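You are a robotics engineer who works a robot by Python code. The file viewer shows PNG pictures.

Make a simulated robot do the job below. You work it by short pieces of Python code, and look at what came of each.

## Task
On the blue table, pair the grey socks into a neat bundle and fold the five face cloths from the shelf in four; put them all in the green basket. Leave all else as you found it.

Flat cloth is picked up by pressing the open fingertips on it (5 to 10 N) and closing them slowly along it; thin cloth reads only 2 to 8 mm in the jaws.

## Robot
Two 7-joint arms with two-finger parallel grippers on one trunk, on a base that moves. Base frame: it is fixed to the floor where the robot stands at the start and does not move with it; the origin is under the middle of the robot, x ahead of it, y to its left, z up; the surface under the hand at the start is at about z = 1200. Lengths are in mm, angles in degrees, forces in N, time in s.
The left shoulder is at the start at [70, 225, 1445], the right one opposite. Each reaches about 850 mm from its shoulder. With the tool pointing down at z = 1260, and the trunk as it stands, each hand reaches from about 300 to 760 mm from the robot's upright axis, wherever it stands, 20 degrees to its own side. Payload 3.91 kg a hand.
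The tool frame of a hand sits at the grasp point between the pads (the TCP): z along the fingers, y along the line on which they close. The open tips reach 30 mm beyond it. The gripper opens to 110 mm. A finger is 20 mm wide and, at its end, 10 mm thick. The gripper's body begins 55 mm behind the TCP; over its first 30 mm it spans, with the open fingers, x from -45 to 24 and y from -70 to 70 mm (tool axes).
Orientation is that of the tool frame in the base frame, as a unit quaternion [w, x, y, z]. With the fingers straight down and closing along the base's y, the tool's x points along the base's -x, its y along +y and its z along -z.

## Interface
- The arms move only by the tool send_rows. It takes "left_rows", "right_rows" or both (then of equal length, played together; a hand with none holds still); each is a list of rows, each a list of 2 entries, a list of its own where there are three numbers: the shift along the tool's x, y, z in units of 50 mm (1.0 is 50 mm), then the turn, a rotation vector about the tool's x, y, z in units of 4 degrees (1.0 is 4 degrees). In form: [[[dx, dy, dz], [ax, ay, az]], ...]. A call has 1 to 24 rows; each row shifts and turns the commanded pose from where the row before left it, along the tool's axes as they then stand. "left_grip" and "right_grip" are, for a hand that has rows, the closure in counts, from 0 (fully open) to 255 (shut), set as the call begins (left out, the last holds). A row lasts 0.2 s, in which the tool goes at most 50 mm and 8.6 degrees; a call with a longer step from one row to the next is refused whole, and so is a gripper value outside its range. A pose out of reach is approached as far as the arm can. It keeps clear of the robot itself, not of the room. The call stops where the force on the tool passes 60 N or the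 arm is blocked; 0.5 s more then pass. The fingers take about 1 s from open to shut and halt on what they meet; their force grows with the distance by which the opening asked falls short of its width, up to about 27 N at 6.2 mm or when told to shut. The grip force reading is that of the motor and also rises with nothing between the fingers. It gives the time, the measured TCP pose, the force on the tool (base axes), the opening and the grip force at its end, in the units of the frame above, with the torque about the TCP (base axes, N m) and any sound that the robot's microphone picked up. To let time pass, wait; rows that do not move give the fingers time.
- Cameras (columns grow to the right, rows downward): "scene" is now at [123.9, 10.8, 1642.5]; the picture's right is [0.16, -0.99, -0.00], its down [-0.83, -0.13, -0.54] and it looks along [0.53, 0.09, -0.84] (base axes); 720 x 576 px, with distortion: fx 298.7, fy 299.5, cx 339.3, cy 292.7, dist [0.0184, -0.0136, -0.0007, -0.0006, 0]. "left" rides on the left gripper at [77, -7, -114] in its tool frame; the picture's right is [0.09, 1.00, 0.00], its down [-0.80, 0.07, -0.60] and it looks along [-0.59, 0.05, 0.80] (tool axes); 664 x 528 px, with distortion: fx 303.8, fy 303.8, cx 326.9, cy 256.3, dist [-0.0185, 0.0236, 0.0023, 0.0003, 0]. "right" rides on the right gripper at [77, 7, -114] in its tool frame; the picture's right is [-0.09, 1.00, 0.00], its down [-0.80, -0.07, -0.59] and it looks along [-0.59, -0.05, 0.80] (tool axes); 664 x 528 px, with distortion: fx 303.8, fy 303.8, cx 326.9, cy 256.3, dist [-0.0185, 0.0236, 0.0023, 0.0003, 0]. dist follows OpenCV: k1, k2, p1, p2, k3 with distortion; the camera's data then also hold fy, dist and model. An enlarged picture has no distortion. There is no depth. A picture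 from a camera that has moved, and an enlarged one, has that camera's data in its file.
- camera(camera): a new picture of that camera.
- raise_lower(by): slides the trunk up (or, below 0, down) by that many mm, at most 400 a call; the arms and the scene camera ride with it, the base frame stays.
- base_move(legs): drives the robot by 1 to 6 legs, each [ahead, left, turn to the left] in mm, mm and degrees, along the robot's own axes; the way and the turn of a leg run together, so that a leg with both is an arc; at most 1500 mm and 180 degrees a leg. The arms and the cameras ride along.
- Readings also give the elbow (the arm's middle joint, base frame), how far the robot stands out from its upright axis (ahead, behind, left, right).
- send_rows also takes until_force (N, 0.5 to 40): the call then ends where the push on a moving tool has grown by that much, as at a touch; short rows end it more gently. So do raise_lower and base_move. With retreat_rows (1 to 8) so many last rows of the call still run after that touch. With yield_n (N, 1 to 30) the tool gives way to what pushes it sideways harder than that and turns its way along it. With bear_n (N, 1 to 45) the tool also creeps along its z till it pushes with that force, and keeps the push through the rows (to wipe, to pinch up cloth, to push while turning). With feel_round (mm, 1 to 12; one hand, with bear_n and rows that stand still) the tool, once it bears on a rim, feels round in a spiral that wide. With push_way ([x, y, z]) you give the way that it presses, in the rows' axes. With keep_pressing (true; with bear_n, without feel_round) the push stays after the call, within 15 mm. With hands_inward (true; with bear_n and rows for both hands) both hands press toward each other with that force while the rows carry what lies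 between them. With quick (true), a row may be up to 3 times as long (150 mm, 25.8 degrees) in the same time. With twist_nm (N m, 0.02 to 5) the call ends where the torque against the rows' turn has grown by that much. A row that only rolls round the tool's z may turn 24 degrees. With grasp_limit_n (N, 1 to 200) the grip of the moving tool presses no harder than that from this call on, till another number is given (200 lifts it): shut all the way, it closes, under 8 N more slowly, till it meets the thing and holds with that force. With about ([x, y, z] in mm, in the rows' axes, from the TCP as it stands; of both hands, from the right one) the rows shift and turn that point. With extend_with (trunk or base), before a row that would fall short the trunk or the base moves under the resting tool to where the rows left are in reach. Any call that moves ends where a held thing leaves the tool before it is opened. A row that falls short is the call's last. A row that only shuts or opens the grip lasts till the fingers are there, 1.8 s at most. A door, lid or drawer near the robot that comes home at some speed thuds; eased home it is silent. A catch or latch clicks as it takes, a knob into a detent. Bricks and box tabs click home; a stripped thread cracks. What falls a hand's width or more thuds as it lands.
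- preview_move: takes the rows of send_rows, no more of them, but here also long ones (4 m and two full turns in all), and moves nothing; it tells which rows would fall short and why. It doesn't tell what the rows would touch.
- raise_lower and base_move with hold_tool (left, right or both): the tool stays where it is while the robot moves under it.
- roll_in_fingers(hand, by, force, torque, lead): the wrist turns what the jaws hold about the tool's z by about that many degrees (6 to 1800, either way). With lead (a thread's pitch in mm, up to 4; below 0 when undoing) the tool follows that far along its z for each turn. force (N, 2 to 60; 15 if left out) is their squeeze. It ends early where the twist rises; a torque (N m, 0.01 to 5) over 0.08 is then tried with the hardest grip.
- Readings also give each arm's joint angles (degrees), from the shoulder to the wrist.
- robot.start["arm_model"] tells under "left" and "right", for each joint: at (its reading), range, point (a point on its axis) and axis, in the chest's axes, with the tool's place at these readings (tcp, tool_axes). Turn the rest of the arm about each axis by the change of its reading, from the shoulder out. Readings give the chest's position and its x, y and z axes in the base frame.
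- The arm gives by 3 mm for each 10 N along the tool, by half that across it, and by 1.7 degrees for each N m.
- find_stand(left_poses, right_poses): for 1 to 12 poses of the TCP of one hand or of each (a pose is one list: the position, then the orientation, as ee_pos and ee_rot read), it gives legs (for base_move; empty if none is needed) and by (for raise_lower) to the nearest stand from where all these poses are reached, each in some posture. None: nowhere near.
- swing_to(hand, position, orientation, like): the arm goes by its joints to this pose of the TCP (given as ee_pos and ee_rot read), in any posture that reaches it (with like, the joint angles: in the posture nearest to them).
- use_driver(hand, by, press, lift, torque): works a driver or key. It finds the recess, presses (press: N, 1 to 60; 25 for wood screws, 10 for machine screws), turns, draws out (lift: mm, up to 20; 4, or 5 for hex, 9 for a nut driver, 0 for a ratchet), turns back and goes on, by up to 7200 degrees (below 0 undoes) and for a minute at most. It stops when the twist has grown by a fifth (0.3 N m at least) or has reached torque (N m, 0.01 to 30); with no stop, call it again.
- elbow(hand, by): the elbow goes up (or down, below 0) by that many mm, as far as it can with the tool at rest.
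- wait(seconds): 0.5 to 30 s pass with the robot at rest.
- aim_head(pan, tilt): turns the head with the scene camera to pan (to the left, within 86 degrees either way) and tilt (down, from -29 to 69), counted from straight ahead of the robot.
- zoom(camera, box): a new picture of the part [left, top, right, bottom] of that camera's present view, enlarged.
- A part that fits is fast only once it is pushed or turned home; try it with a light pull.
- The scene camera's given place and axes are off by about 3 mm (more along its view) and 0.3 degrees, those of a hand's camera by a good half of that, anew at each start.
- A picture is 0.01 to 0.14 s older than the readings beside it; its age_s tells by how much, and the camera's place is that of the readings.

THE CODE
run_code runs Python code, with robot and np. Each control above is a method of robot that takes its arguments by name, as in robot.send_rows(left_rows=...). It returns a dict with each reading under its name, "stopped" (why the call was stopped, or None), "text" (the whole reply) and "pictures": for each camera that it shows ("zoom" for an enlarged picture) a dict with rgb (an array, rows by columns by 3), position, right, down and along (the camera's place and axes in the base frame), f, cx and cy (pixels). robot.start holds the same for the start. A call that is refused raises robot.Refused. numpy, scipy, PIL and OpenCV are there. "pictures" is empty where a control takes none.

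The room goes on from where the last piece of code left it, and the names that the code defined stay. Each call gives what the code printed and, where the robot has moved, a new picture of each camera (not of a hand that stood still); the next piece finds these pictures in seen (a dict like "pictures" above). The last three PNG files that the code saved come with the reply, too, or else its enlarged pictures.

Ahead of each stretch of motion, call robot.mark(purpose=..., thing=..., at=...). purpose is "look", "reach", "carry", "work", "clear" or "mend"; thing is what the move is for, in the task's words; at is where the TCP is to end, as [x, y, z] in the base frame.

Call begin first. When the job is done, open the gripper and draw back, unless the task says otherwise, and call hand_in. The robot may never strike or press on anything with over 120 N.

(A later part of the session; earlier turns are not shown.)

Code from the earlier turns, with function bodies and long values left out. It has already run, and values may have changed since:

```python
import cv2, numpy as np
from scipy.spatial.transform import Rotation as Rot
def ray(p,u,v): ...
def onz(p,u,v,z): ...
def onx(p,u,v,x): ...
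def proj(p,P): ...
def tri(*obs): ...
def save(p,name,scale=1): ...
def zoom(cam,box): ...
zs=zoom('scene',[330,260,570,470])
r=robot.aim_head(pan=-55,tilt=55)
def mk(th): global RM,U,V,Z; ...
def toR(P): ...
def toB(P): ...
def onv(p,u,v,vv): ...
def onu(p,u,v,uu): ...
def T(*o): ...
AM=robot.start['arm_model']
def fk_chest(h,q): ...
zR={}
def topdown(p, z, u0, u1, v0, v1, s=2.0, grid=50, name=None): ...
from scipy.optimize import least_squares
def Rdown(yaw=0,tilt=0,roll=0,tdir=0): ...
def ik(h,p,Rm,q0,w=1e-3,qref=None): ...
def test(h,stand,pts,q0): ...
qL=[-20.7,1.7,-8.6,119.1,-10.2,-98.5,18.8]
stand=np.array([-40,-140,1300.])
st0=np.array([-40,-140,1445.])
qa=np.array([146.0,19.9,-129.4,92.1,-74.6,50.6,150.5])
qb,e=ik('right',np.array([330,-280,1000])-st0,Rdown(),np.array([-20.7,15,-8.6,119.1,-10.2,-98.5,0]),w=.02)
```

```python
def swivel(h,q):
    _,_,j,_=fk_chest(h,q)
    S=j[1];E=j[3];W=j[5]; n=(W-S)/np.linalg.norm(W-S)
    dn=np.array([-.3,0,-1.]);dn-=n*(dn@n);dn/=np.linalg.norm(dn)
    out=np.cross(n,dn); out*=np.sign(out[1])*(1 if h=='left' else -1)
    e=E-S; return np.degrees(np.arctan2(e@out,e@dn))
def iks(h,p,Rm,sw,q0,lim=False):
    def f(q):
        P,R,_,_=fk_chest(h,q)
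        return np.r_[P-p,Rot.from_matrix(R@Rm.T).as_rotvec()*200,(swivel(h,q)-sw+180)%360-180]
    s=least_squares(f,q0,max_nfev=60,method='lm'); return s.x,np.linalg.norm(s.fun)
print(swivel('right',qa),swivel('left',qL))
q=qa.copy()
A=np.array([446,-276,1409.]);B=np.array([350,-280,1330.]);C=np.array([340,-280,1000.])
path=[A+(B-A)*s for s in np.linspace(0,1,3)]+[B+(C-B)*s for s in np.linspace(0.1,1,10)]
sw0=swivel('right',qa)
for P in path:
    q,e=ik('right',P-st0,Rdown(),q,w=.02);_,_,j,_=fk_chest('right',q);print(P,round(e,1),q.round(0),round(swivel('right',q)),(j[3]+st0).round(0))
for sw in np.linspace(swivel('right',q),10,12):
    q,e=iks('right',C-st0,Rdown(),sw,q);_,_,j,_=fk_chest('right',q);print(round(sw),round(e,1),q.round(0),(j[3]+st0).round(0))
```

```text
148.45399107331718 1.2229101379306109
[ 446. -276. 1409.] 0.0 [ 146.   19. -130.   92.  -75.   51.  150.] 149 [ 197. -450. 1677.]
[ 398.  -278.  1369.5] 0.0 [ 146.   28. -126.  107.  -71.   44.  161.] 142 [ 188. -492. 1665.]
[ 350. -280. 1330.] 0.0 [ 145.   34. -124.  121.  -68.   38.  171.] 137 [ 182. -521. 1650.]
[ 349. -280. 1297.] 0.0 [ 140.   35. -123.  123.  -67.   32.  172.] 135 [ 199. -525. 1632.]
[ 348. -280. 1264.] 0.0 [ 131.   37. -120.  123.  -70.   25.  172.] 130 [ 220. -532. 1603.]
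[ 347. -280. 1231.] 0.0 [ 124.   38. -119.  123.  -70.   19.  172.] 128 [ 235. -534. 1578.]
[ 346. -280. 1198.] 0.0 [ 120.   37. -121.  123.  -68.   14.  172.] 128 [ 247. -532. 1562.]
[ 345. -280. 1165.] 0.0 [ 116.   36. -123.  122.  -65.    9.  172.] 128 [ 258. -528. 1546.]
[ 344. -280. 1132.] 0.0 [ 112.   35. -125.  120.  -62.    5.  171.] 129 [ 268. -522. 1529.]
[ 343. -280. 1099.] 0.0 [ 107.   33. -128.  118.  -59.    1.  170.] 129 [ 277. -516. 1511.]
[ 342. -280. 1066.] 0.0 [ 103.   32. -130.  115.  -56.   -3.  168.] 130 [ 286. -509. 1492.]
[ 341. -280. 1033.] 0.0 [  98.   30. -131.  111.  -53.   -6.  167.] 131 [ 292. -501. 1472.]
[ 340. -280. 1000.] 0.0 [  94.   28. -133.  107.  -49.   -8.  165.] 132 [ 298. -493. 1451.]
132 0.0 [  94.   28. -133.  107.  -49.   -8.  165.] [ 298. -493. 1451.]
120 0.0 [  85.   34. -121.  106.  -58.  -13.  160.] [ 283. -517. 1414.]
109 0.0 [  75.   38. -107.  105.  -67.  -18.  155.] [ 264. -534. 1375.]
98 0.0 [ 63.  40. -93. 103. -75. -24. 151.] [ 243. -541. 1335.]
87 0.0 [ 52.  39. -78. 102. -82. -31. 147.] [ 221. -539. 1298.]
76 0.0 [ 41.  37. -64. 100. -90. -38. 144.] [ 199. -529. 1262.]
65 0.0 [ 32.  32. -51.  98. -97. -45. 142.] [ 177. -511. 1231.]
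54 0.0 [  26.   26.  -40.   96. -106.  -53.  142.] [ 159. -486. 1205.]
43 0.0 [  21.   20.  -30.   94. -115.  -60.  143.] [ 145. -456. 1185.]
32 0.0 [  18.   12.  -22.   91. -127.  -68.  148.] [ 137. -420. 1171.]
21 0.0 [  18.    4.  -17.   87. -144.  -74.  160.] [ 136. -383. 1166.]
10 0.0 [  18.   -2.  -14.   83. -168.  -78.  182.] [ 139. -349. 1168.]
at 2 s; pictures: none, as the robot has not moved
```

```python
for tl,C in ((35,np.array([420,-280,960.])),(45,np.array([420,-280,1000.]))):
    q=qa.copy()
    B=np.array([380,-280,1340.])
    path=[(A+(B-A)*s,0+10*s) for s in np.linspace(0,1,3)]+[(B+(C-B)*s,10+(tl-10)*s) for s in np.linspace(0.2,1,5)]
    for P,t in path:
        q,e=ik('right',P-st0,Rdown(0,t),q,w=.02);_,_,j,_=fk_chest('right',q);print(P,round(e,1),q.round(0),round(swivel('right',q)),(j[3]+st0).round(0))
    for sw in np.linspace(swivel('right',q),10,9):
        q,e=iks('right',C-st0,Rdown(0,tl),sw,q);_,_,j,_=fk_chest('right',q);print(round(sw),round(e,1),q.round(0),(j[3]+st0).round(0))
```

```text
[ 446. -276. 1409.] 0.0 [ 146.   19. -130.   92.  -75.   51.  150.] 149 [ 197. -450. 1677.]
[ 413.  -278.  1374.5] 0.0 [ 147.   29. -126.  108.  -70.   40.  162.] 141 [ 185. -494. 1666.]
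[ 380. -280. 1340.] 0.0 [ 147.   35. -124.  122.  -66.   29.  172.] 138 [ 175. -522. 1654.]
[ 388. -280. 1264.] 0.1 [ 123.   41. -111.  125.  -75.    6.  172.] 123 [ 230. -547. 1570.]
[ 396. -280. 1188.] 0.0 [ 113.   40. -117.  125.  -68.  -12.  172.] 122 [ 251. -544. 1531.]
[ 404. -280. 1112.] 0.0 [ 103.   38. -124.  121.  -58.  -28.  168.] 123 [ 270. -534. 1490.]
[ 412. -280. 1036.] 0.0 [  93.   33. -131.  113.  -42.  -40.  160.] 126 [ 285. -517. 1448.]
[ 420. -280.  960.] 0.0 [  85.   26. -140.  102.  -23.  -47.  154.] 132 [ 299. -484. 1406.]
132 0.0 [  85.   26. -140.  102.  -23.  -47.  154.] [ 299. -484. 1406.]
117 0.0 [  75.   35. -127.  102.  -23.  -50.  138.] [ 268. -526. 1369.]
102 0.0 [  62.   43. -111.  103.  -20.  -53.  122.] [ 228. -554. 1328.]
86 0.0 [ 44.  46. -91. 103. -15. -56. 104.] [ 181. -567. 1286.]
71 0.0 [ 26.  45. -71. 103.  -9. -57.  84.] [ 132. -563. 1246.]
56 0.0 [ 11.  39. -54. 103.  -0. -58.  64.] [  83. -543. 1210.]
41 0.0 [ -1.  31. -41. 103.   8. -57.  43.] [  39. -506. 1180.]
25 0.0 [ -8.  20. -31. 103.  15. -56.  23.] [   2. -457. 1160.]
10 0.0 [-13.   8. -23. 103.  20. -53.   5.] [ -24. -399. 1151.]
[ 446. -276. 1409.] 0.0 [ 146.   19. -130.   92.  -75.   51.  150.] 149 [ 197. -450. 1677.]
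[ 413.  -278.  1374.5] 0.0 [ 147.   29. -126.  108.  -70.   40.  162.] 141 [ 185. -494. 1666.]
[ 380. -280. 1340.] 0.0 [ 147.   35. -124.  122.  -66.   29.  172.] 138 [ 175. -522. 1654.]
[ 388. -280. 1272.] 0.1 [ 119.   43. -105.  125.  -80.    3.  172.] 118 [ 233. -554. 1554.]
[ 396. -280. 1204.] 0.0 [ 103.   44. -104.  127.  -78.  -18.  172.] 113 [ 250. -559. 1495.]
[ 404. -280. 1136.] 0.0 [  95.   43. -112.  125.  -66.  -38.  167.] 114 [ 257. -557. 1458.]
[ 412. -280. 1068.] 0.0 [  90.   40. -124.  119.  -44.  -52.  155.] 117 [ 265. -546. 1433.]
[ 420. -280. 1000.] 0.0 [  89.   27. -144.  110.  -16.  -59.  150.] 132 [ 297. -492. 1423.]
132 0.0 [  89.   27. -144.  110.  -16.  -59.  150.] [ 297. -492. 1423.]
117 0.0 [  79.   38. -133.  110.   -7.  -61.  129.] [ 265. -537. 1385.]
102 0.0 [  65.   46. -118.  110.    3.  -61.  107.] [ 222. -568. 1342.]
86 0.0 [ 46.  49. -99. 110.  12. -60.  85.] [ 174. -580. 1297.]
71 0.0 [ 25.  48. -78. 110.  20. -58.  65.] [ 123. -575. 1253.]
56 0.0 [  9.  42. -60. 109.  24. -55.  47.] [  72. -552. 1215.]
41 0.0 [ -3.  33. -45. 109.  26. -52.  30.] [  25. -515. 1185.]
25 0.0 [-12.  22. -34. 109.  26. -48.  16.] [ -15. -465. 1165.]
10 0.0 [-17.   9. -24. 109.  25. -45.   2.] [ -45. -406. 1156.]
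at 2 s; pictures: none, as the robot has not moved
```

```python
from scipy.interpolate import PchipInterpolator
from scipy.spatial.transform import Slerp
ST={}
def upd(r):
    for k,v in r.items():
        if k not in('pictures','text'): ST[k]=v
    return r
upd(r)
def q2R(q): return Rot.from_quat([q[1],q[2],q[3],q[0]]).as_matrix()
def R2q(R):
    q=Rot.from_matrix(R).as_quat(); return [float(q[3]),float(q[0]),float(q[1]),float(q[2])]
def pose(h): return toR(ST[h+'_ee_pos']), RM.T@q2R(ST[h+'_ee_rot'])
def show(r=None):
    if r is not None: print('t',r.get('t'),'stopped:',r.get('stopped'), '| sound:',[ (k,r[k]) for k in r if 'sound' in k or 'heard' in k])
    for h in('left','right'):
        p,R=pose(h)
        print(' ',h,p.round(1),'z',np.round(R[:,2],2).tolist(),'y',np.round(R[:,1],2).tolist(),'F',toR(ST[h+'_force']).round(1),'gap',ST[h+'_finger_gap'],'gf',ST[h+'_grip_force'],'q',np.round(ST[h+'_joint angles']).astype(int).tolist(),'elb',toR(ST[h+'_elbow']).round(0))
def path(W,v=40,w=7.0,ease=True,n=None,lin=False):
    """W: dict hand->list of (pos,R) waypoints in room axes (None keeps the last). Returns dict hand->list of poses incl. start."""
    P={};Q={}
    for h,ws in W.items():
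        p,R=pose(h);ps=[p];rs=[R]
        for a in ws:
            ps.append(np.array(a[0],float) if a[0] is not None else ps[-1]); rs.append(a[1] if a[1] is not None else rs[-1])
        P[h]=np.array(ps);Q[h]=Rot.from_matrix(np.array(rs))
    c=np.max([np.maximum(np.linalg.norm(np.diff(P[h],axis=0),axis=1)/v,np.degrees((Q[h][:-1].inv()*Q[h][1:]).magnitude())/w) for h in P],0)+1e-3
    s=np.r_[0,np.cumsum(c)]
    N=n or max(1,int(np.ceil(s[-1]+(1.5 if ease else 0))))
    while True:
        wt=np.ones(N)
        if ease and N>=4: wt[0]=.5;wt[-1]=.35;wt[-2]=.8
        t=np.r_[0,np.cumsum(wt)]/wt.sum()*s[-1];t[-1]=s[-1]
        out={};ok=True
        for h in P:
            pp=np.stack([np.interp(t,s,P[h][:,i]) for i in range(3)],1) if (lin or len(s)==2) else PchipInterpolator(s,P[h])(t)
            rr=Slerp(s,Q[h])(np.clip(t,0,s[-1]))
            if np.linalg.norm(np.diff(pp,axis=0),axis=1).max()>49.5 or np.degrees((rr[:-1].inv()*rr[1:]).magnitude()).max()>8.5: ok=False
            out[h]=list(zip(pp,rr.as_matrix()))
        if ok: return out
        N+=1
def torows(ps):
    return [[(R0.T@(p1-p0)/50).tolist(),(np.degrees(Rot.from_matrix(R0.T@R1).as_rotvec())/4).tolist()] for (p0,R0),(p1,R1) in zip(ps[:-1],ps[1:])]
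ZERO=[[0,0,0],[0,0,0]]
def cnt(gap): return int(round(np.clip(255*(1-gap/110.),0,255)))
def wp(L,R):
    W={}
    if L is not None: W['left']=L
    if R is not None: W['right']=R
    return W
def go(L=None,R=None,gl=None,gr=None,v=40,w=7.0,ease=True,n=None,lin=False,quiet=False,pad=0,**kw):
    pa=path(wp(L,R),v,w,ease,n,lin); rows={h:torows(pa[h])+[ZERO]*pad for h in pa}
    N=len(next(iter(rows.values()))); k=int(np.ceil(N/24)); ed=np.linspace(0,N,k+1).round().astype(int)
    for i in range(k):
        a={h+'_rows':rows[h][ed[i]:ed[i+1]] for h in rows}
        if i==0:
            if gl is not None: a['left_grip']=cnt(gl)
            if gr is not None: a['right_grip']=cnt(gr)
        r=upd(robot.send_rows(**a,**kw))
        if r['stopped']: break
    if not quiet or r['stopped']: show(r)
    for h in pa:
        e=np.linalg.norm(pose(h)[0]-pa[h][-1][0])
        if e>4 and not kw: print('  !!',h,'off by',round(e,1))
    return r
def prev(L=None,R=None,**k):
    pa=path(wp(L,R),v=1e3,w=1e3,ease=False,n=1) if False else None
    a={}
    for h,ws in wp(L,R).items():
        ps=[pose(h)]
        for x in ws: ps.append((np.array(x[0],float) if x[0] is not None else ps[-1][0],x[1] if x[1] is not None else ps[-1][1]))
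        a[h+'_rows']=torows(ps)
    print(robot.preview_move(**a)['text'])
def mark(purpose,thing,at): robot.mark(purpose=purpose,thing=thing,at=[float(x) for x in toB(at)])
mark('reach','grey socks on the blue table',(420,-280,960))
r=upd(robot.base_move(legs=[[-51,-143,-6.9]])); print(r['text'])
r=upd(robot.aim_head(pan=0,tilt=55)); show(r)
```

```text
t: 3.7
left_ee_pos: [295.6, -20.3, 1000.0]
left_ee_rot: [-0.001, 0.063, 0.998, 0.002]
left_force: [-0.8, 0.3, 0.2]
left_wrist_torque: [0.03, -0.01, 0.04]
left_finger_gap: 110.2
left_grip_force: 0.1
left_joint angles: [-20.6, 1.7, -8.7, 119.1, -10.2, -98.5, 18.9]
left_elbow: [-47.0, 92.0, 1157.0]
right_ee_pos: [412.6, -339.2, 1405.4]
right_ee_rot: [0.0, 0.063, 0.998, 0.002]
right_force: [0.2, 0.7, -0.1]
right_wrist_torque: [-0.07, 0.09, 0.07]
right_finger_gap: 110.2
right_grip_force: 0.1
right_joint angles: [146.0, 19.9, -129.4, 92.0, -74.6, 50.6, 150.4]
right_elbow: [142.0, -480.0, 1676.0]
trunk travel left (down, up): [-940.0, 0.0]
robot x, y, heading: [-60.6, -141.0, -7.3]
stands out: [540.0, 260.0, 280.0, 390.0]
chest position: [-56.2, -142.5, 1444.8]
chest axes: [[0.9922, -0.1248, -0.0021], [0.1248, 0.9922, 0.002], [0.0018, -0.0022, 1.0]]
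head pan, tilt: [-54.9, 54.9]
t 5.3 stopped: None | sound: []
  left [296.8  19.1 999.3] z [-0.0, -0.0, -1.0] y [-0.0, 1.0, -0.0] F [ 0.  -0.3  0.2] gap 110.2 gf 0.1 q [-21, 2, -9, 119, -10, -98, 19] elb [ -58.   85. 1157.]
  right [ 453.1 -281.7 1405.3] z [-0.0, 0.0, -1.0] y [-0.0, 1.0, 0.0] F [-1.7  0.3 -1.6] gap 110.2 gf 0.1 q [146, 20, -129, 92, -75, 51, 150] elb [ 201. -457. 1676.]
at 5 s; pictures: scene, right, left
```

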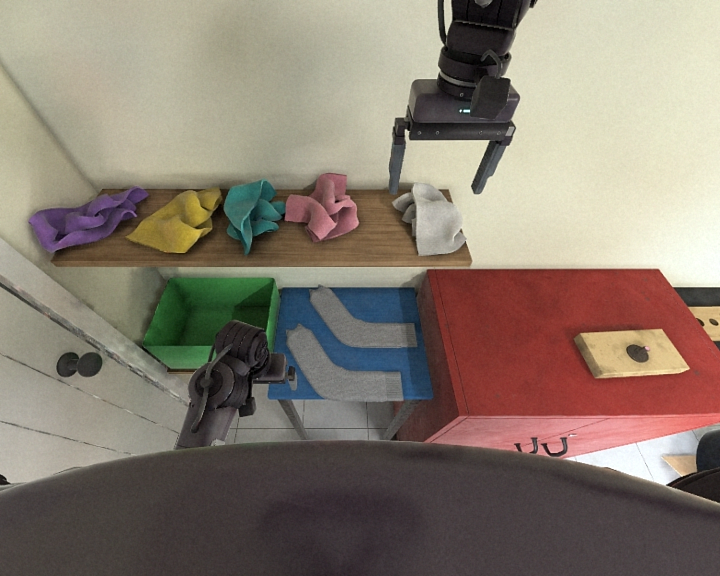

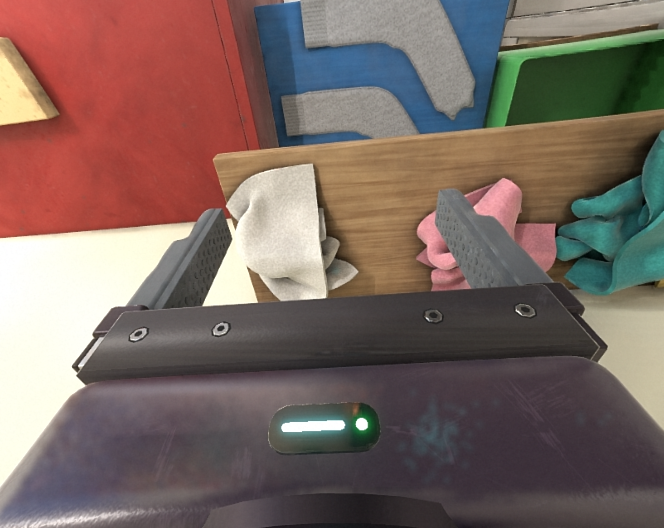

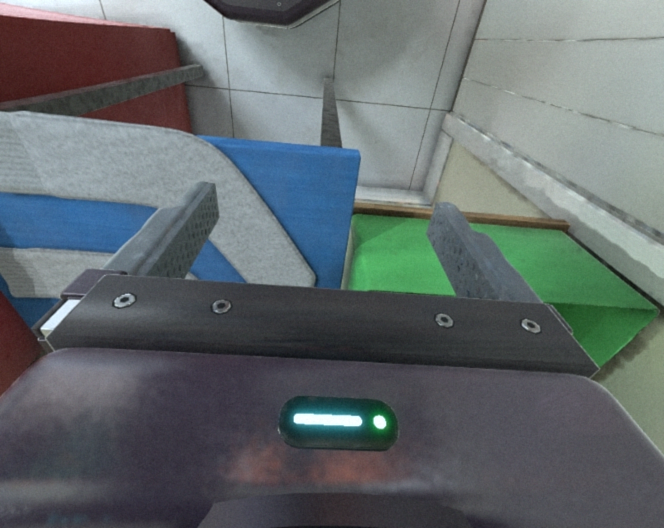

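```python
S2=dict(seen)
print('cab front',toR(onz(S2['scene'],470,416,881)))
zt=zoom('scene',[255,270,445,420])
topdown(zt,805,270,730,-450,100,name='td.png')
zS2={}
zS2['purple']=zoom('scene',[20,160,160,272])
zS2['yellow']=zoom('scene',[110,165,240,269])
zS2['teal']=zoom('scene',[195,165,315,261])
zS2['pink']=zoom('scene',[265,160,385,256])
zS2['white']=zoom('scene',[370,168,490,264])
zR2={}
zR2['white']=zoom('right',[200,145,400,305])
zR2['pink']=zoom('right',[390,160,570,305])
zR2['teal']=zoom('right',[480,120,664,305])
zl2=zoom('left',[0,80,380,380])
print('table near-left',T((zt,*proj(zt,onz(S2['scene'],268,398,800))[0]),(S2['left'],360,152)))
save(zS2['purple'],'a.png');save(zS2['yellow'],'b.png')
```

```text
cab front [ 257.8 -460.9  881. ]
table near-left (array([328.6,  59.2, 767.6]), [1.9, 1.9])
at 5 s; pictures: td.png, a.png, b.png
```

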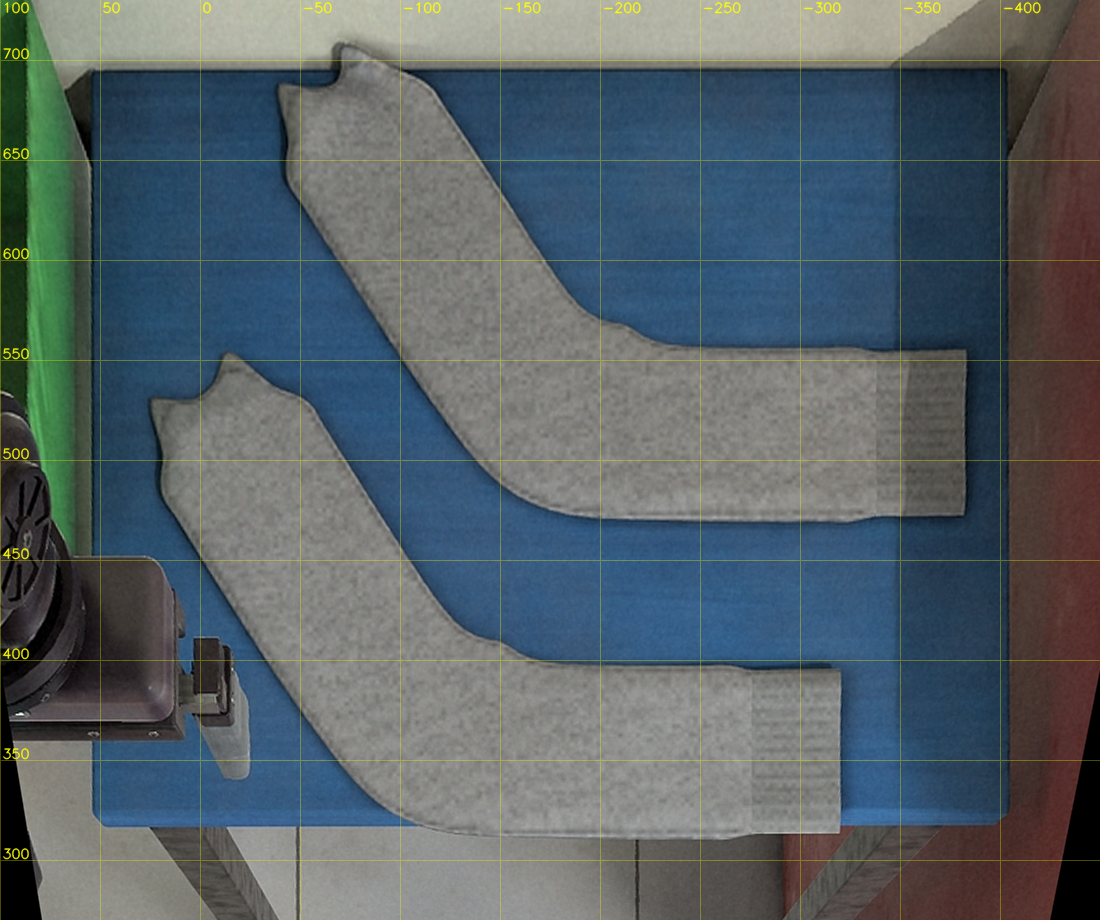

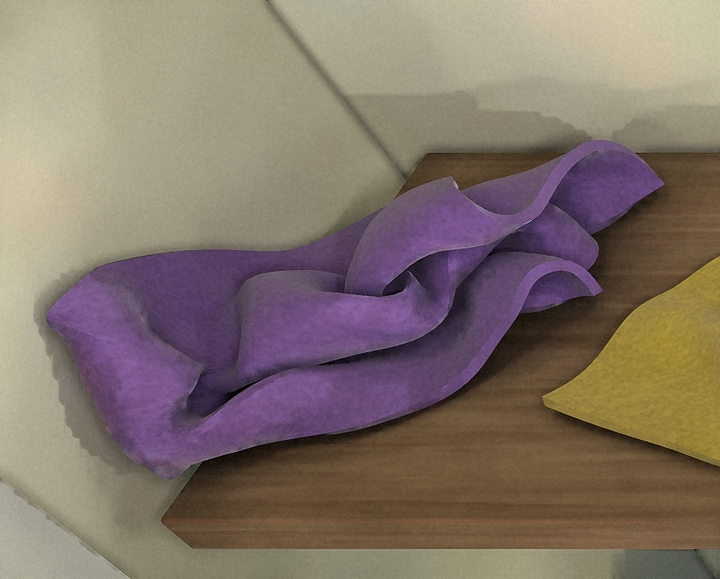

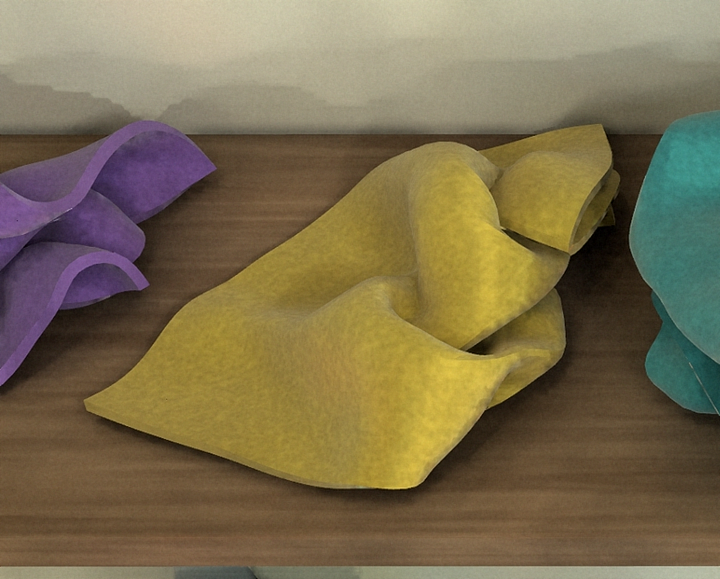

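```python
W=[((385,-280,1330),Rdown(0,8)),((385,-280,1150),Rdown(0,22)),((400,-280,960),Rdown(0,35))]
prev(R=W)
mark('reach','near grey sock, cuff',(400,-280,960))
r=go(R=W,gr=60,v=48)
```

```text
every row is in reach
t 9.0 stopped: None | sound: []
  left [296.8  18.8 999.5] z [-0.0, 0.0, -1.0] y [-0.0, 1.0, 0.0] F [-0.8  0.1 -0.6] gap 110.2 gf 0.0 q [-21, 2, -9, 119, -10, -98, 19] elb [ -58.   85. 1158.]
  right [ 399.5 -280.7  960.5] z [0.57, -0.0, -0.82] y [0.0, 1.0, -0.0] F [-0.5 -0.2 -0.3] gap 59.5 gf 0.1 q [72, 38, -124, 106, -22, -55, 136] elb [ 261. -542. 1357.]
at 9 s; pictures: scene, right
```

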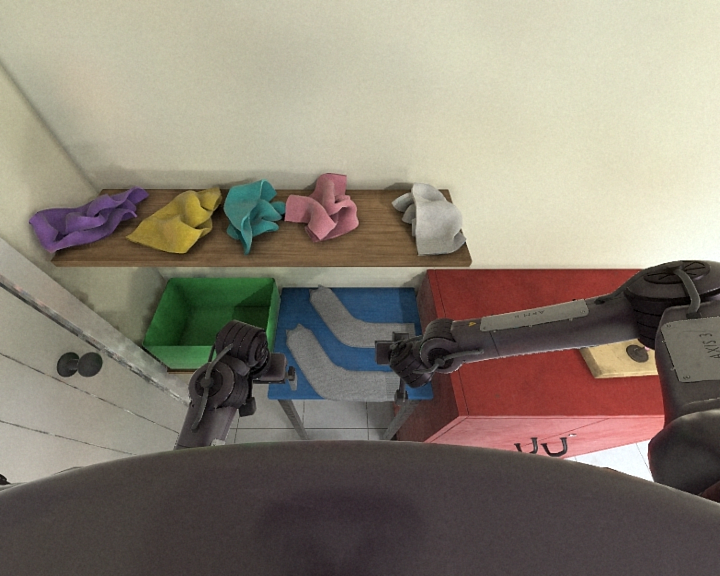

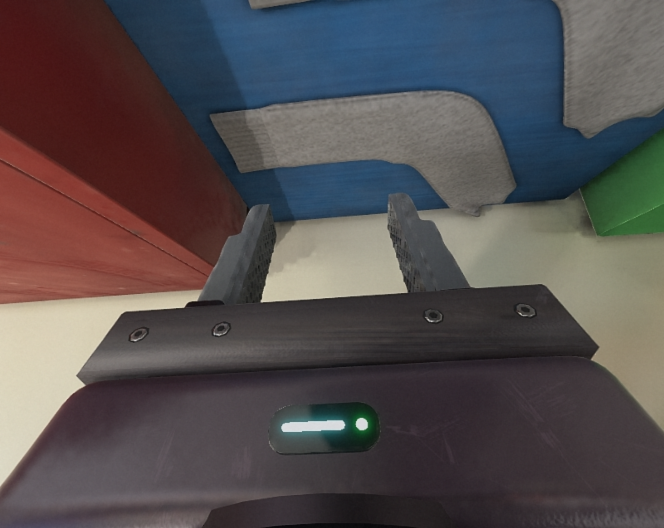

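```python
r=upd(robot.elbow(hand='right',by=-200)); show(r); print(r['text'][-300:])
zr3=zoom('right',[180,60,420,250])
print(T((zt,*proj(zt,toB((472,-382,805)))[0]),(seen['right'],210,114)))
```

```text
t 11.7 stopped: None | sound: []
  left [296.8  19.  999.2] z [-0.0, 0.0, -1.0] y [-0.0, 1.0, 0.0] F [-1.1  0.7 -1.1] gap 110.2 gf 0.0 q [-20, 2, -9, 119, -10, -99, 19] elb [ -57.   85. 1157.]
  right [ 399.2 -280.4  960.4] z [0.58, -0.0, -0.82] y [0.0, 1.0, -0.0] F [-0.6 -0.2  0.3] gap 59.5 gf 0.0 q [-8, 26, -38, 106, 19, -57, 28] elb [   5. -491. 1170.]
88.0, 1170.0]
trunk travel left (down, up): [-940.0, 0.0]
robot x, y, heading: [-60.6, -140.9, -7.3]
stands out: [460.0, 260.0, 280.0, 420.0]
chest position: [-56.1, -139.9, 1444.5]
chest axes: [[0.9922, -0.1245, -0.0019], [0.1245, 0.9922, 0.0002], [0.0019, -0.0004, 1.0]]
head pan, tilt: [0.1, 54.9]
(array([ 473.4, -382.3,  802.2]), [0.6, 0.6])
at 12 s; pictures: scene, 035_zoom.png
```

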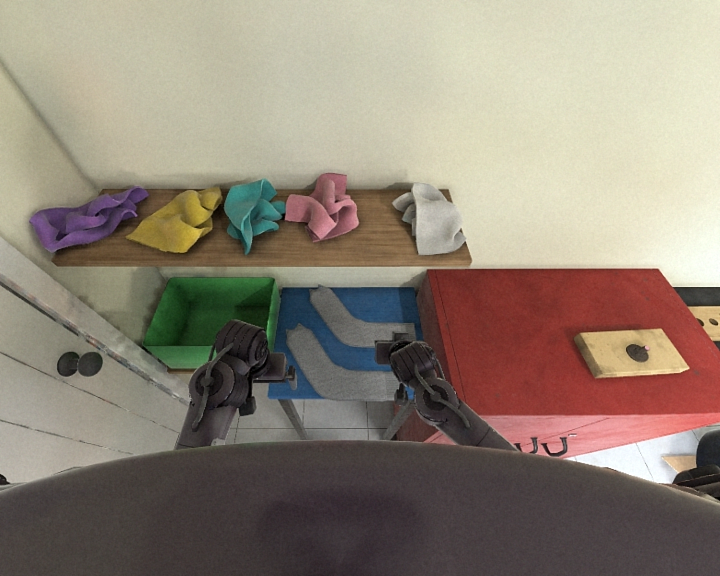

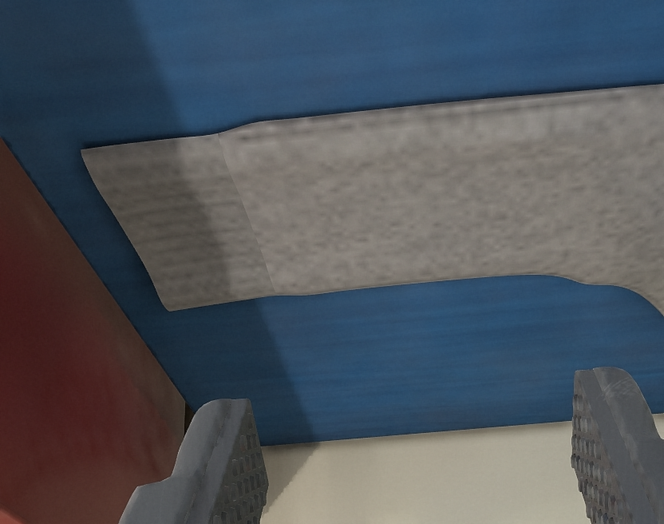

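```python
mark('reach','far grey sock',(513,-340,850))
r=upd(robot.raise_lower(by=-140,hold_tool='right')); show(r); print(ST['chest position'])
TL=20
def tcp_for_tip(tip,Rm): return np.array(tip,float)-30*Rm[:,2]
RL=Rdown(0,TL); RR=Rdown(0,TL)
pL=tcp_for_tip((640,-92,825),RL); pR=tcp_for_tip((513,-338,825),RR)
print(pL,pR)
prev(L=[((470,-40,885),Rdown(0,15)),(pL+[0,0,15],RL),(pL+[0,0,-20],RL)],R=[((450,-310,920),Rdown(0,27)),(pR+[0,0,15],RR),(pR+[0,0,-20],RR)])
```

```text
t 14.3 stopped: None | sound: []
  left [296.1  19.3 859.6] z [-0.0, -0.0, -1.0] y [-0.0, 1.0, -0.0] F [-1.  -0.2 -0.8] gap 110.2 gf 0.0 q [-20, 2, -9, 119, -10, -99, 18] elb [ -57.   86. 1017.]
  right [ 399.1 -280.1  960.9] z [0.58, -0.0, -0.82] y [0.0, 1.0, -0.0] F [ 2.4  0.5 -0.4] gap 59.5 gf 0.0 q [-5, 29, -35, 127, 20, -79, 25] elb [  25. -507. 1037.]
[-56.1, -140.0, 1304.6]
[629.7 -92.  853.2] [ 502.7 -338.   853.2]
every row is in reach
at 14 s; pictures: scene, left
```

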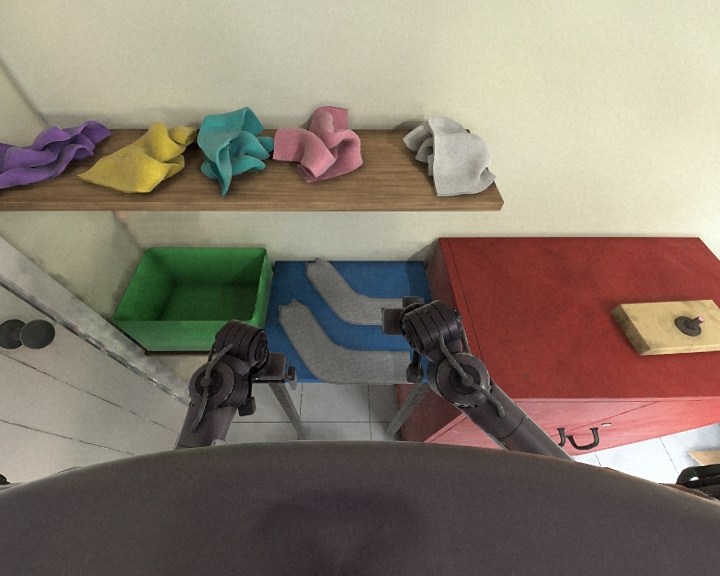

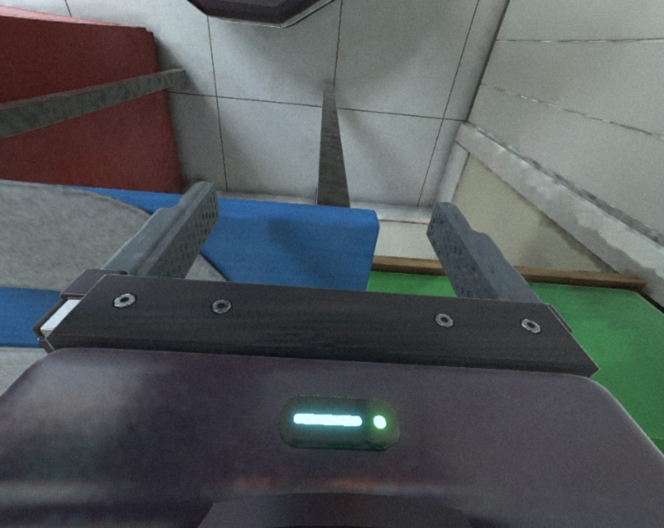

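```python
RL=Rdown(0,14); RR=Rdown(0,10)
pL=tcp_for_tip((630,-95,803),RL); pR=tcp_for_tip((511,-340,803),RR)
prev(L=[((470,-40,885),Rdown(0,10)),(pL-14*RL[:,2],RL),(pL+8*RL[:,2],RL)],R=[((450,-310,920),Rdown(0,22)),(pR-14*RR[:,2],RR),(pR+8*RR[:,2],RR)])
r=go(L=[((450,-40,885),Rdown(0,8)),(pL-40*RL[:,2]+[-20,5,0],RL),(pL-12*RL[:,2],RL)],R=[((450,-310,925),Rdown(0,24)),(pR-40*RR[:,2],RR),(pR-12*RR[:,2],RR)],gl=50,gr=50)
```

```text
every row is in reach
t 17.4 stopped: None | sound: []
  left [619.6 -95.4 844.2] z [0.24, 0.0, -0.97] y [0.0, 1.0, 0.0] F [ 0.5  0.4 -0.6] gap 50.0 gf 0.0 q [41, -9, -20, 42, -4, -70, 25] elb [ 236.   28. 1094.]
  right [ 503.9 -340.2  843.9] z [0.17, 0.0, -0.98] y [-0.0, 1.0, 0.0] F [-0.3  1.3  2.4] gap 49.6 gf 0.0 q [11, -1, -5, 85, 4, -86, 0] elb [ 108. -365. 1015.]
at 17 s; pictures: scene, right, left
```

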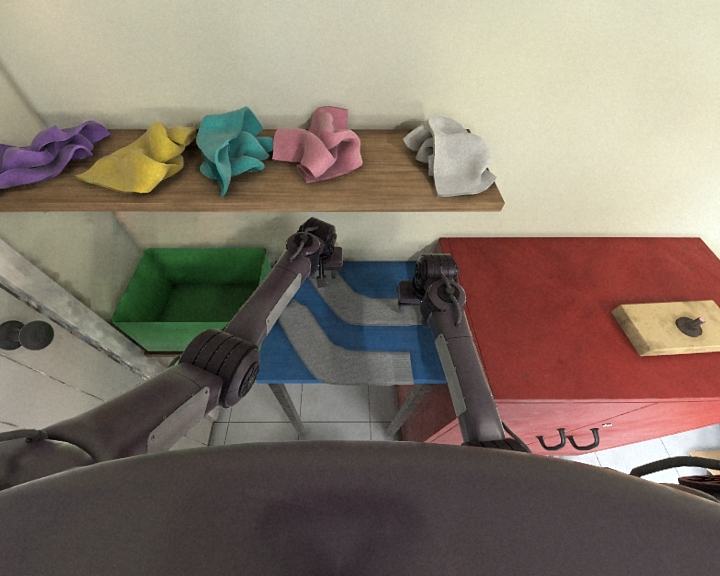

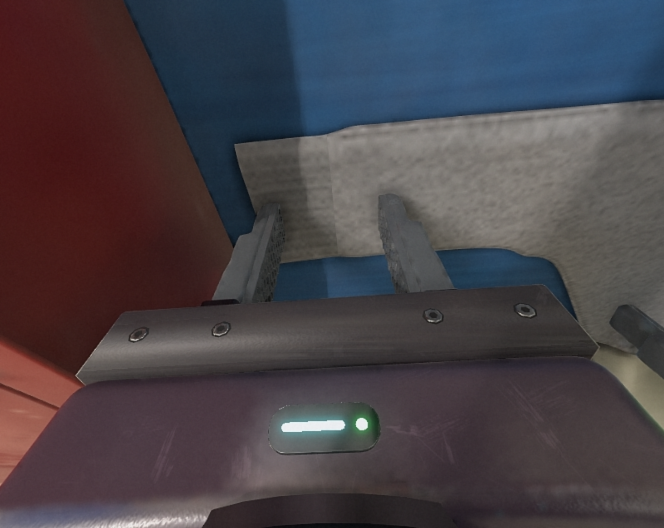

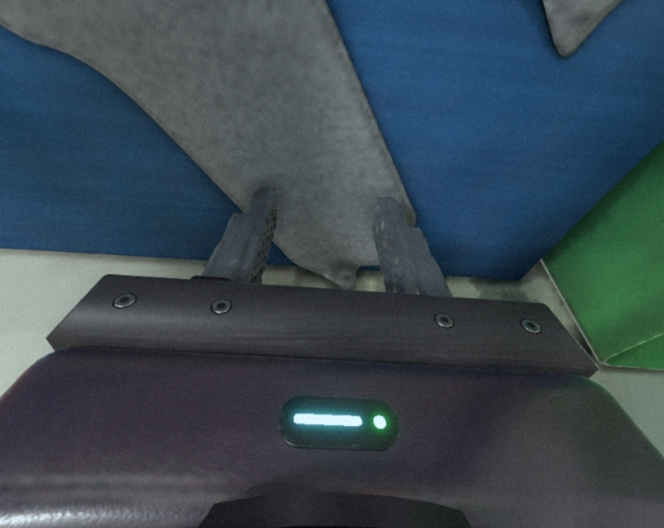

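```python
def still(hs,n,gap=None,**kw):
    a={h+'_rows':[ZERO]*n for h in hs}
    if gap is not None:
        for h in hs: a[h+'_grip']=cnt(gap)
    return upd(robot.send_rows(**a,**kw))
B=('left','right')
r=still(B,5,bear_n=7); show(r); print(r['text'][:600])
```

```text
t 18.8 stopped: None | sound: []
  left [623.4 -96.5 833.5] z [0.24, 0.0, -0.97] y [0.01, 1.0, 0.0] F [-1.2  0.8  7.1] gap 49.6 gf 0.0 q [43, -10, -20, 36, -4, -66, 24] elb [ 244.   23. 1103.]
  right [ 504.9 -340.2  835.8] z [0.17, 0.0, -0.98] y [-0.0, 1.0, 0.0] F [-0.7  0.3  0.6] gap 49.6 gf 0.1 q [12, -1, -5, 83, 4, -84, 0] elb [ 109. -365. 1015.]
t: 18.8
left_ee_pos: [606.4, -173.9, 833.5]
left_ee_rot: [0.123, 0.065, 0.99, -0.007]
left_force: [-1.1, 0.9, 7.1]
left_mean force: [0.13, 0.36, 1.6]
left_wrist_torque: [-0.1, 0.02, -0.06]
left_finger_gap: 49.6
left_grip_force: 0.0
left_joint angles: [43.0, -9.6, -19.5, 36.4, -3.5, -66.5, 24.5]
left_elbow: [245.0, -8.0, 1103.0]
right_ee_pos: [458.3, -400.8, 835.8]
right_ee_rot: [0.087, 0.062, 0.994, -0.004]
right_force: [-0.7, 0.4, 0.6]
right_mean force: [0.1, 0.36, 0.78]
right_wrist_torque: [-0.17, -0.09, 0.15]
right_finger_gap: 49.6
right_grip_force: 0.1
right_joint angles: [11.6, -0.7, -4.8
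at 19 s; pictures: scene, right, left
```

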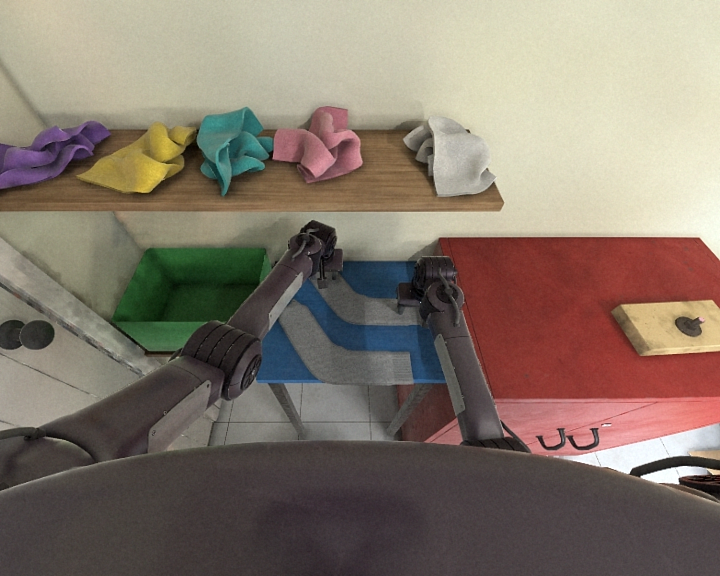

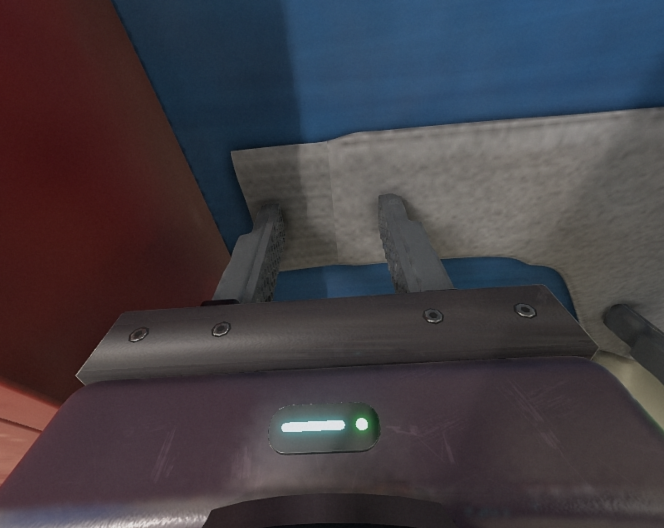

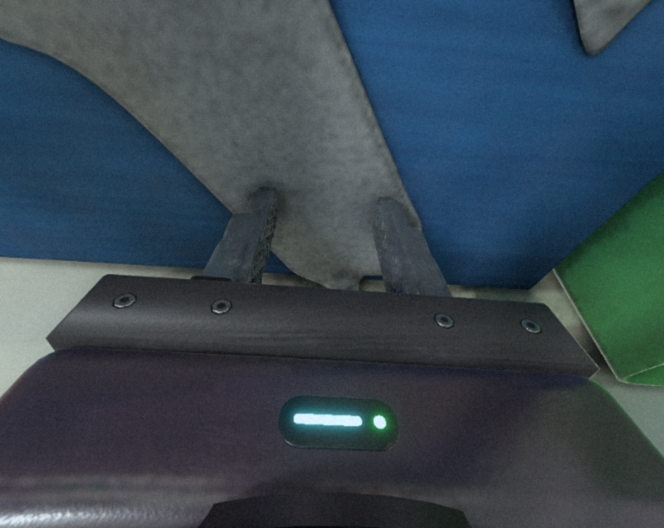

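```python
r=still(B,5,bear_n=7); show(r)
r=still(B,8,gap=0,bear_n=7); show(r)
```

```text
t 20.1 stopped: None | sound: []
  left [623.5 -96.6 833.5] z [0.24, -0.0, -0.97] y [0.01, 1.0, 0.0] F [-1.9  1.6  8.5] gap 49.6 gf 0.1 q [43, -10, -20, 36, -3, -66, 24] elb [ 245.   23. 1104.]
  right [ 506.3 -339.8  833.4] z [0.18, 0.0, -0.98] y [-0.0, 1.0, 0.0] F [-0.6 -0.5  6.4] gap 49.6 gf 0.1 q [12, -1, -5, 82, 4, -84, 0] elb [ 112. -365. 1016.]
t 23.7 stopped: None | sound: []
  left [624.5 -98.3 833.5] z [0.24, -0.0, -0.97] y [-0.0, 1.0, -0.0] F [-2.7  0.1  7.9] gap 3.7 gf 26.9 q [44, -10, -19, 35, -3, -66, 25] elb [ 246.   21. 1106.]
  right [ 507.1 -339.   833.4] z [0.18, 0.01, -0.98] y [-0.01, 1.0, 0.01] F [0.3 2.3 6.3] gap 4.1 gf 27.0 q [12, -1, -4, 82, 4, -84, 0] elb [ 112. -364. 1016.]
at 24 s; pictures: scene, right, left
```

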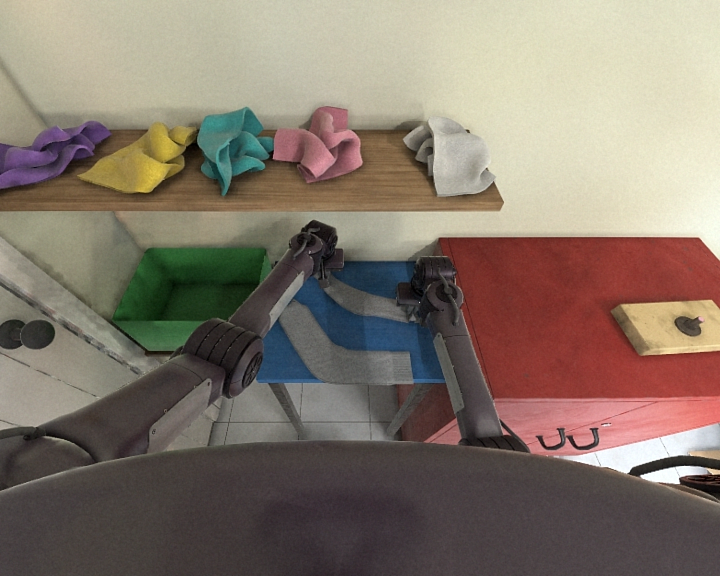

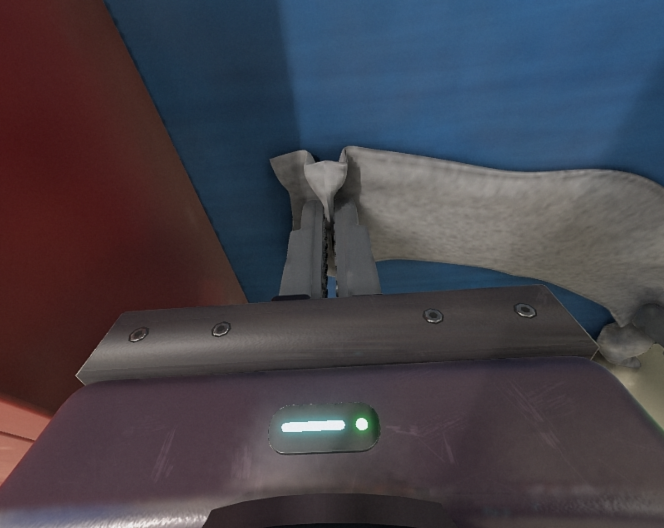

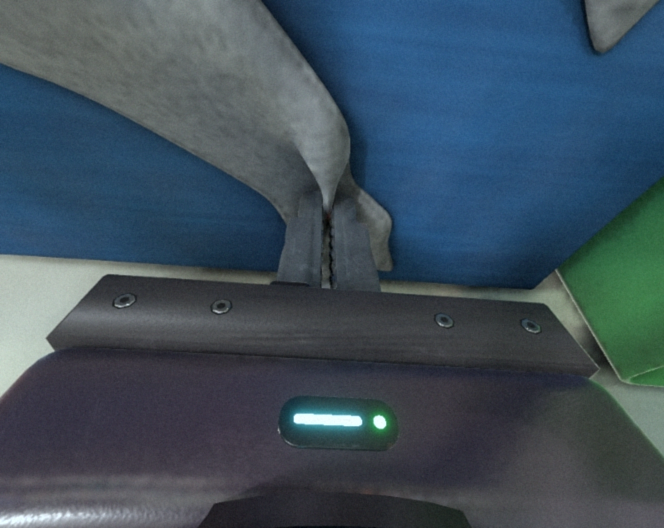

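```python
zt=zoom('scene',[260,240,460,400])
za=zoom('right',[250,100,664,380])
```

```text
at 24 s; pictures: 048_zoom.png, 049_zoom.png
```

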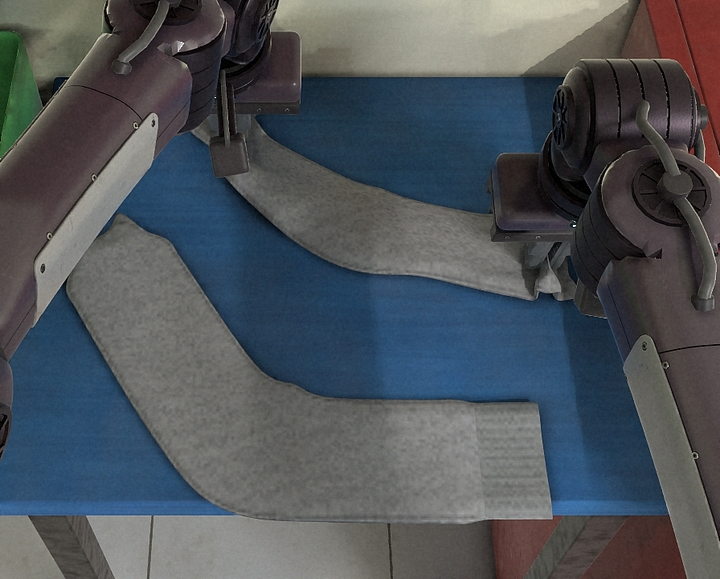

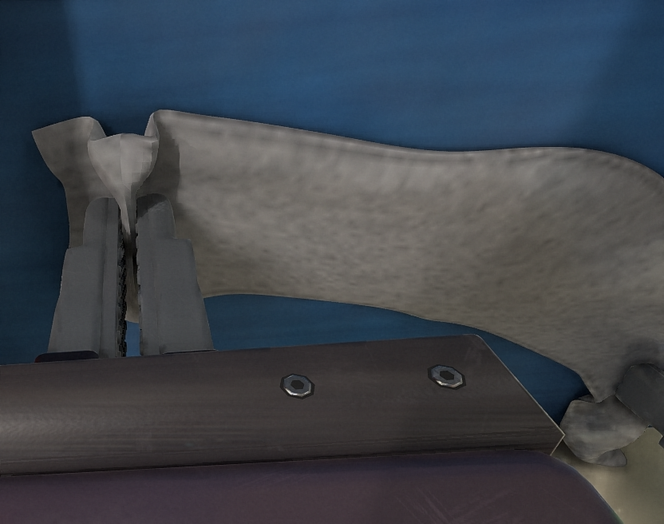

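```python
gL,RL=pose('left');gR,RR=pose('right')
D=np.array([-158,63,0.])
mark('carry','grey sock onto its mate',gL+D)
r=go(L=[(gL+[-15,0,55],None),(gL+D*.55+[0,0,85],None),(gL+D+[-20,0,75],None)],R=[(gR+[-15,0,55],None),(gR+D*.55+[0,0,85],None),(gR+D+[-20,0,75],None)],v=30)
zt=zoom('scene',[260,250,460,410])
```

```text
t 26.6 stopped: None | sound: []
  left [445.5 -33.5 903.8] z [0.24, 0.0, -0.97] y [-0.0, 1.0, 0.0] F [-0.4 -2.3 -1.7] gap 3.7 gf 27.0 q [4, 3, -19, 104, -6, -93, 25] elb [  68.   90. 1008.]
  right [ 329.3 -274.8  905.5] z [0.17, 0.01, -0.99] y [-0.0, 1.0, 0.01] F [-0.1  1.3  1.5] gap 4.1 gf 26.9 q [-16, 4, -14, 123, -19, -97, 33] elb [ -36. -387. 1012.]
  !! left off by 5.1
at 27 s; pictures: scene, right, left, 051_zoom.png
```

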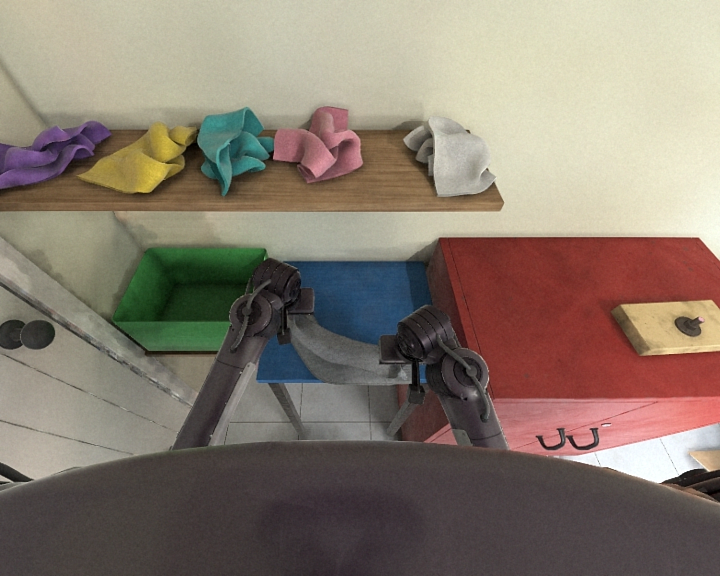

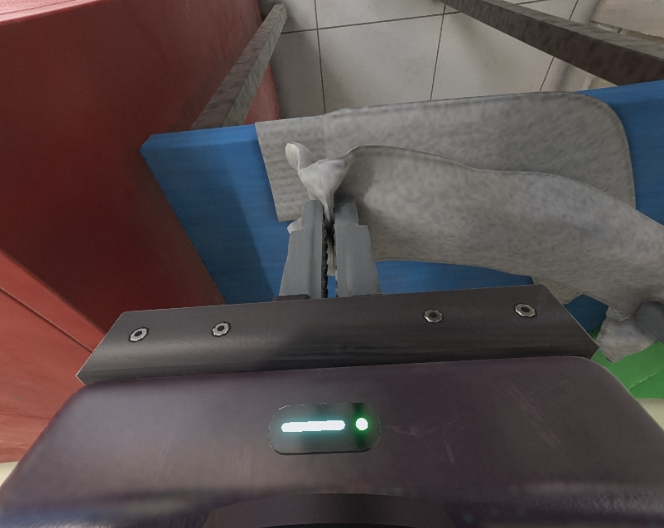

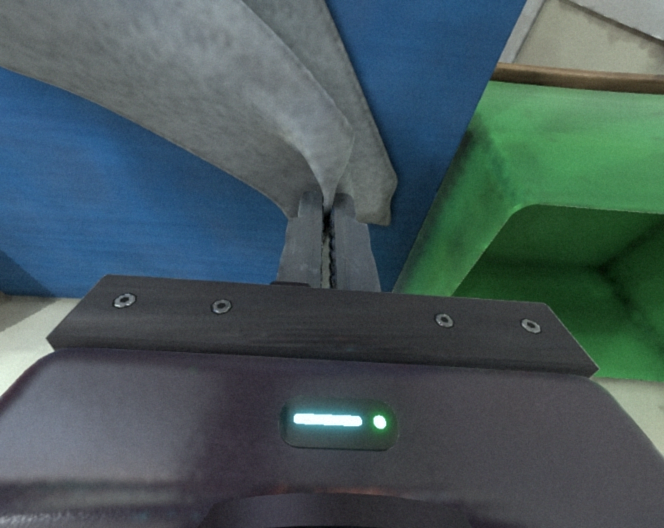

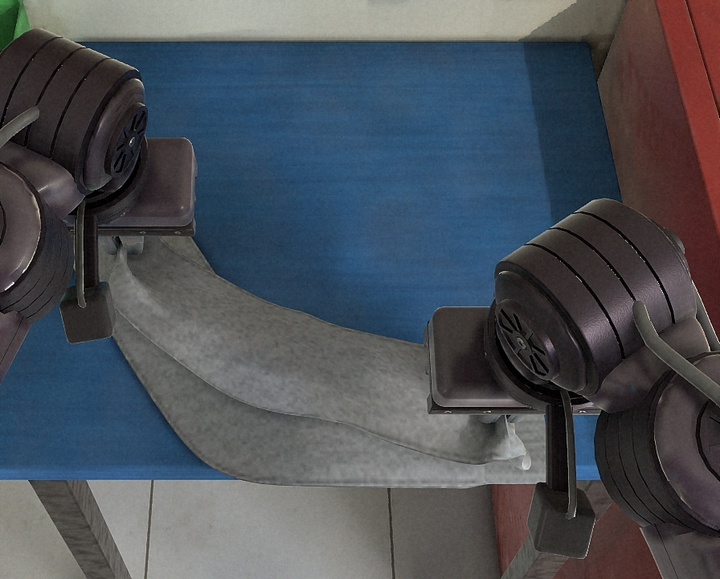

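```python
r=go(L=[(gL+D+[-22,-18,42],None),(gL+D+[0,-21,9],None)],R=[(gR+D+[-15,18,42],None),(gR+D+[1,21,9],None)],v=15)
zt=zoom('scene',[260,250,460,410])
```

```text
t 29.0 stopped: None | sound: []
  left [466.2 -55.4 842.4] z [0.24, 0.0, -0.97] y [-0.0, 1.0, 0.0] F [-1.2 -0.4 -1. ] gap 3.7 gf 27.2 q [8, 3, -23, 90, -4, -83, 28] elb [  88.   90. 1011.]
  right [ 349.6 -256.4  842.5] z [0.17, 0.0, -0.99] y [-0.0, 1.0, 0.0] F [-2.8 -0.8  0.4] gap 4.1 gf 26.9 q [-11, 9, -20, 110, -17, -87, 39] elb [  -9. -408. 1010.]
at 29 s; pictures: scene, right, left, 054_zoom.png
```

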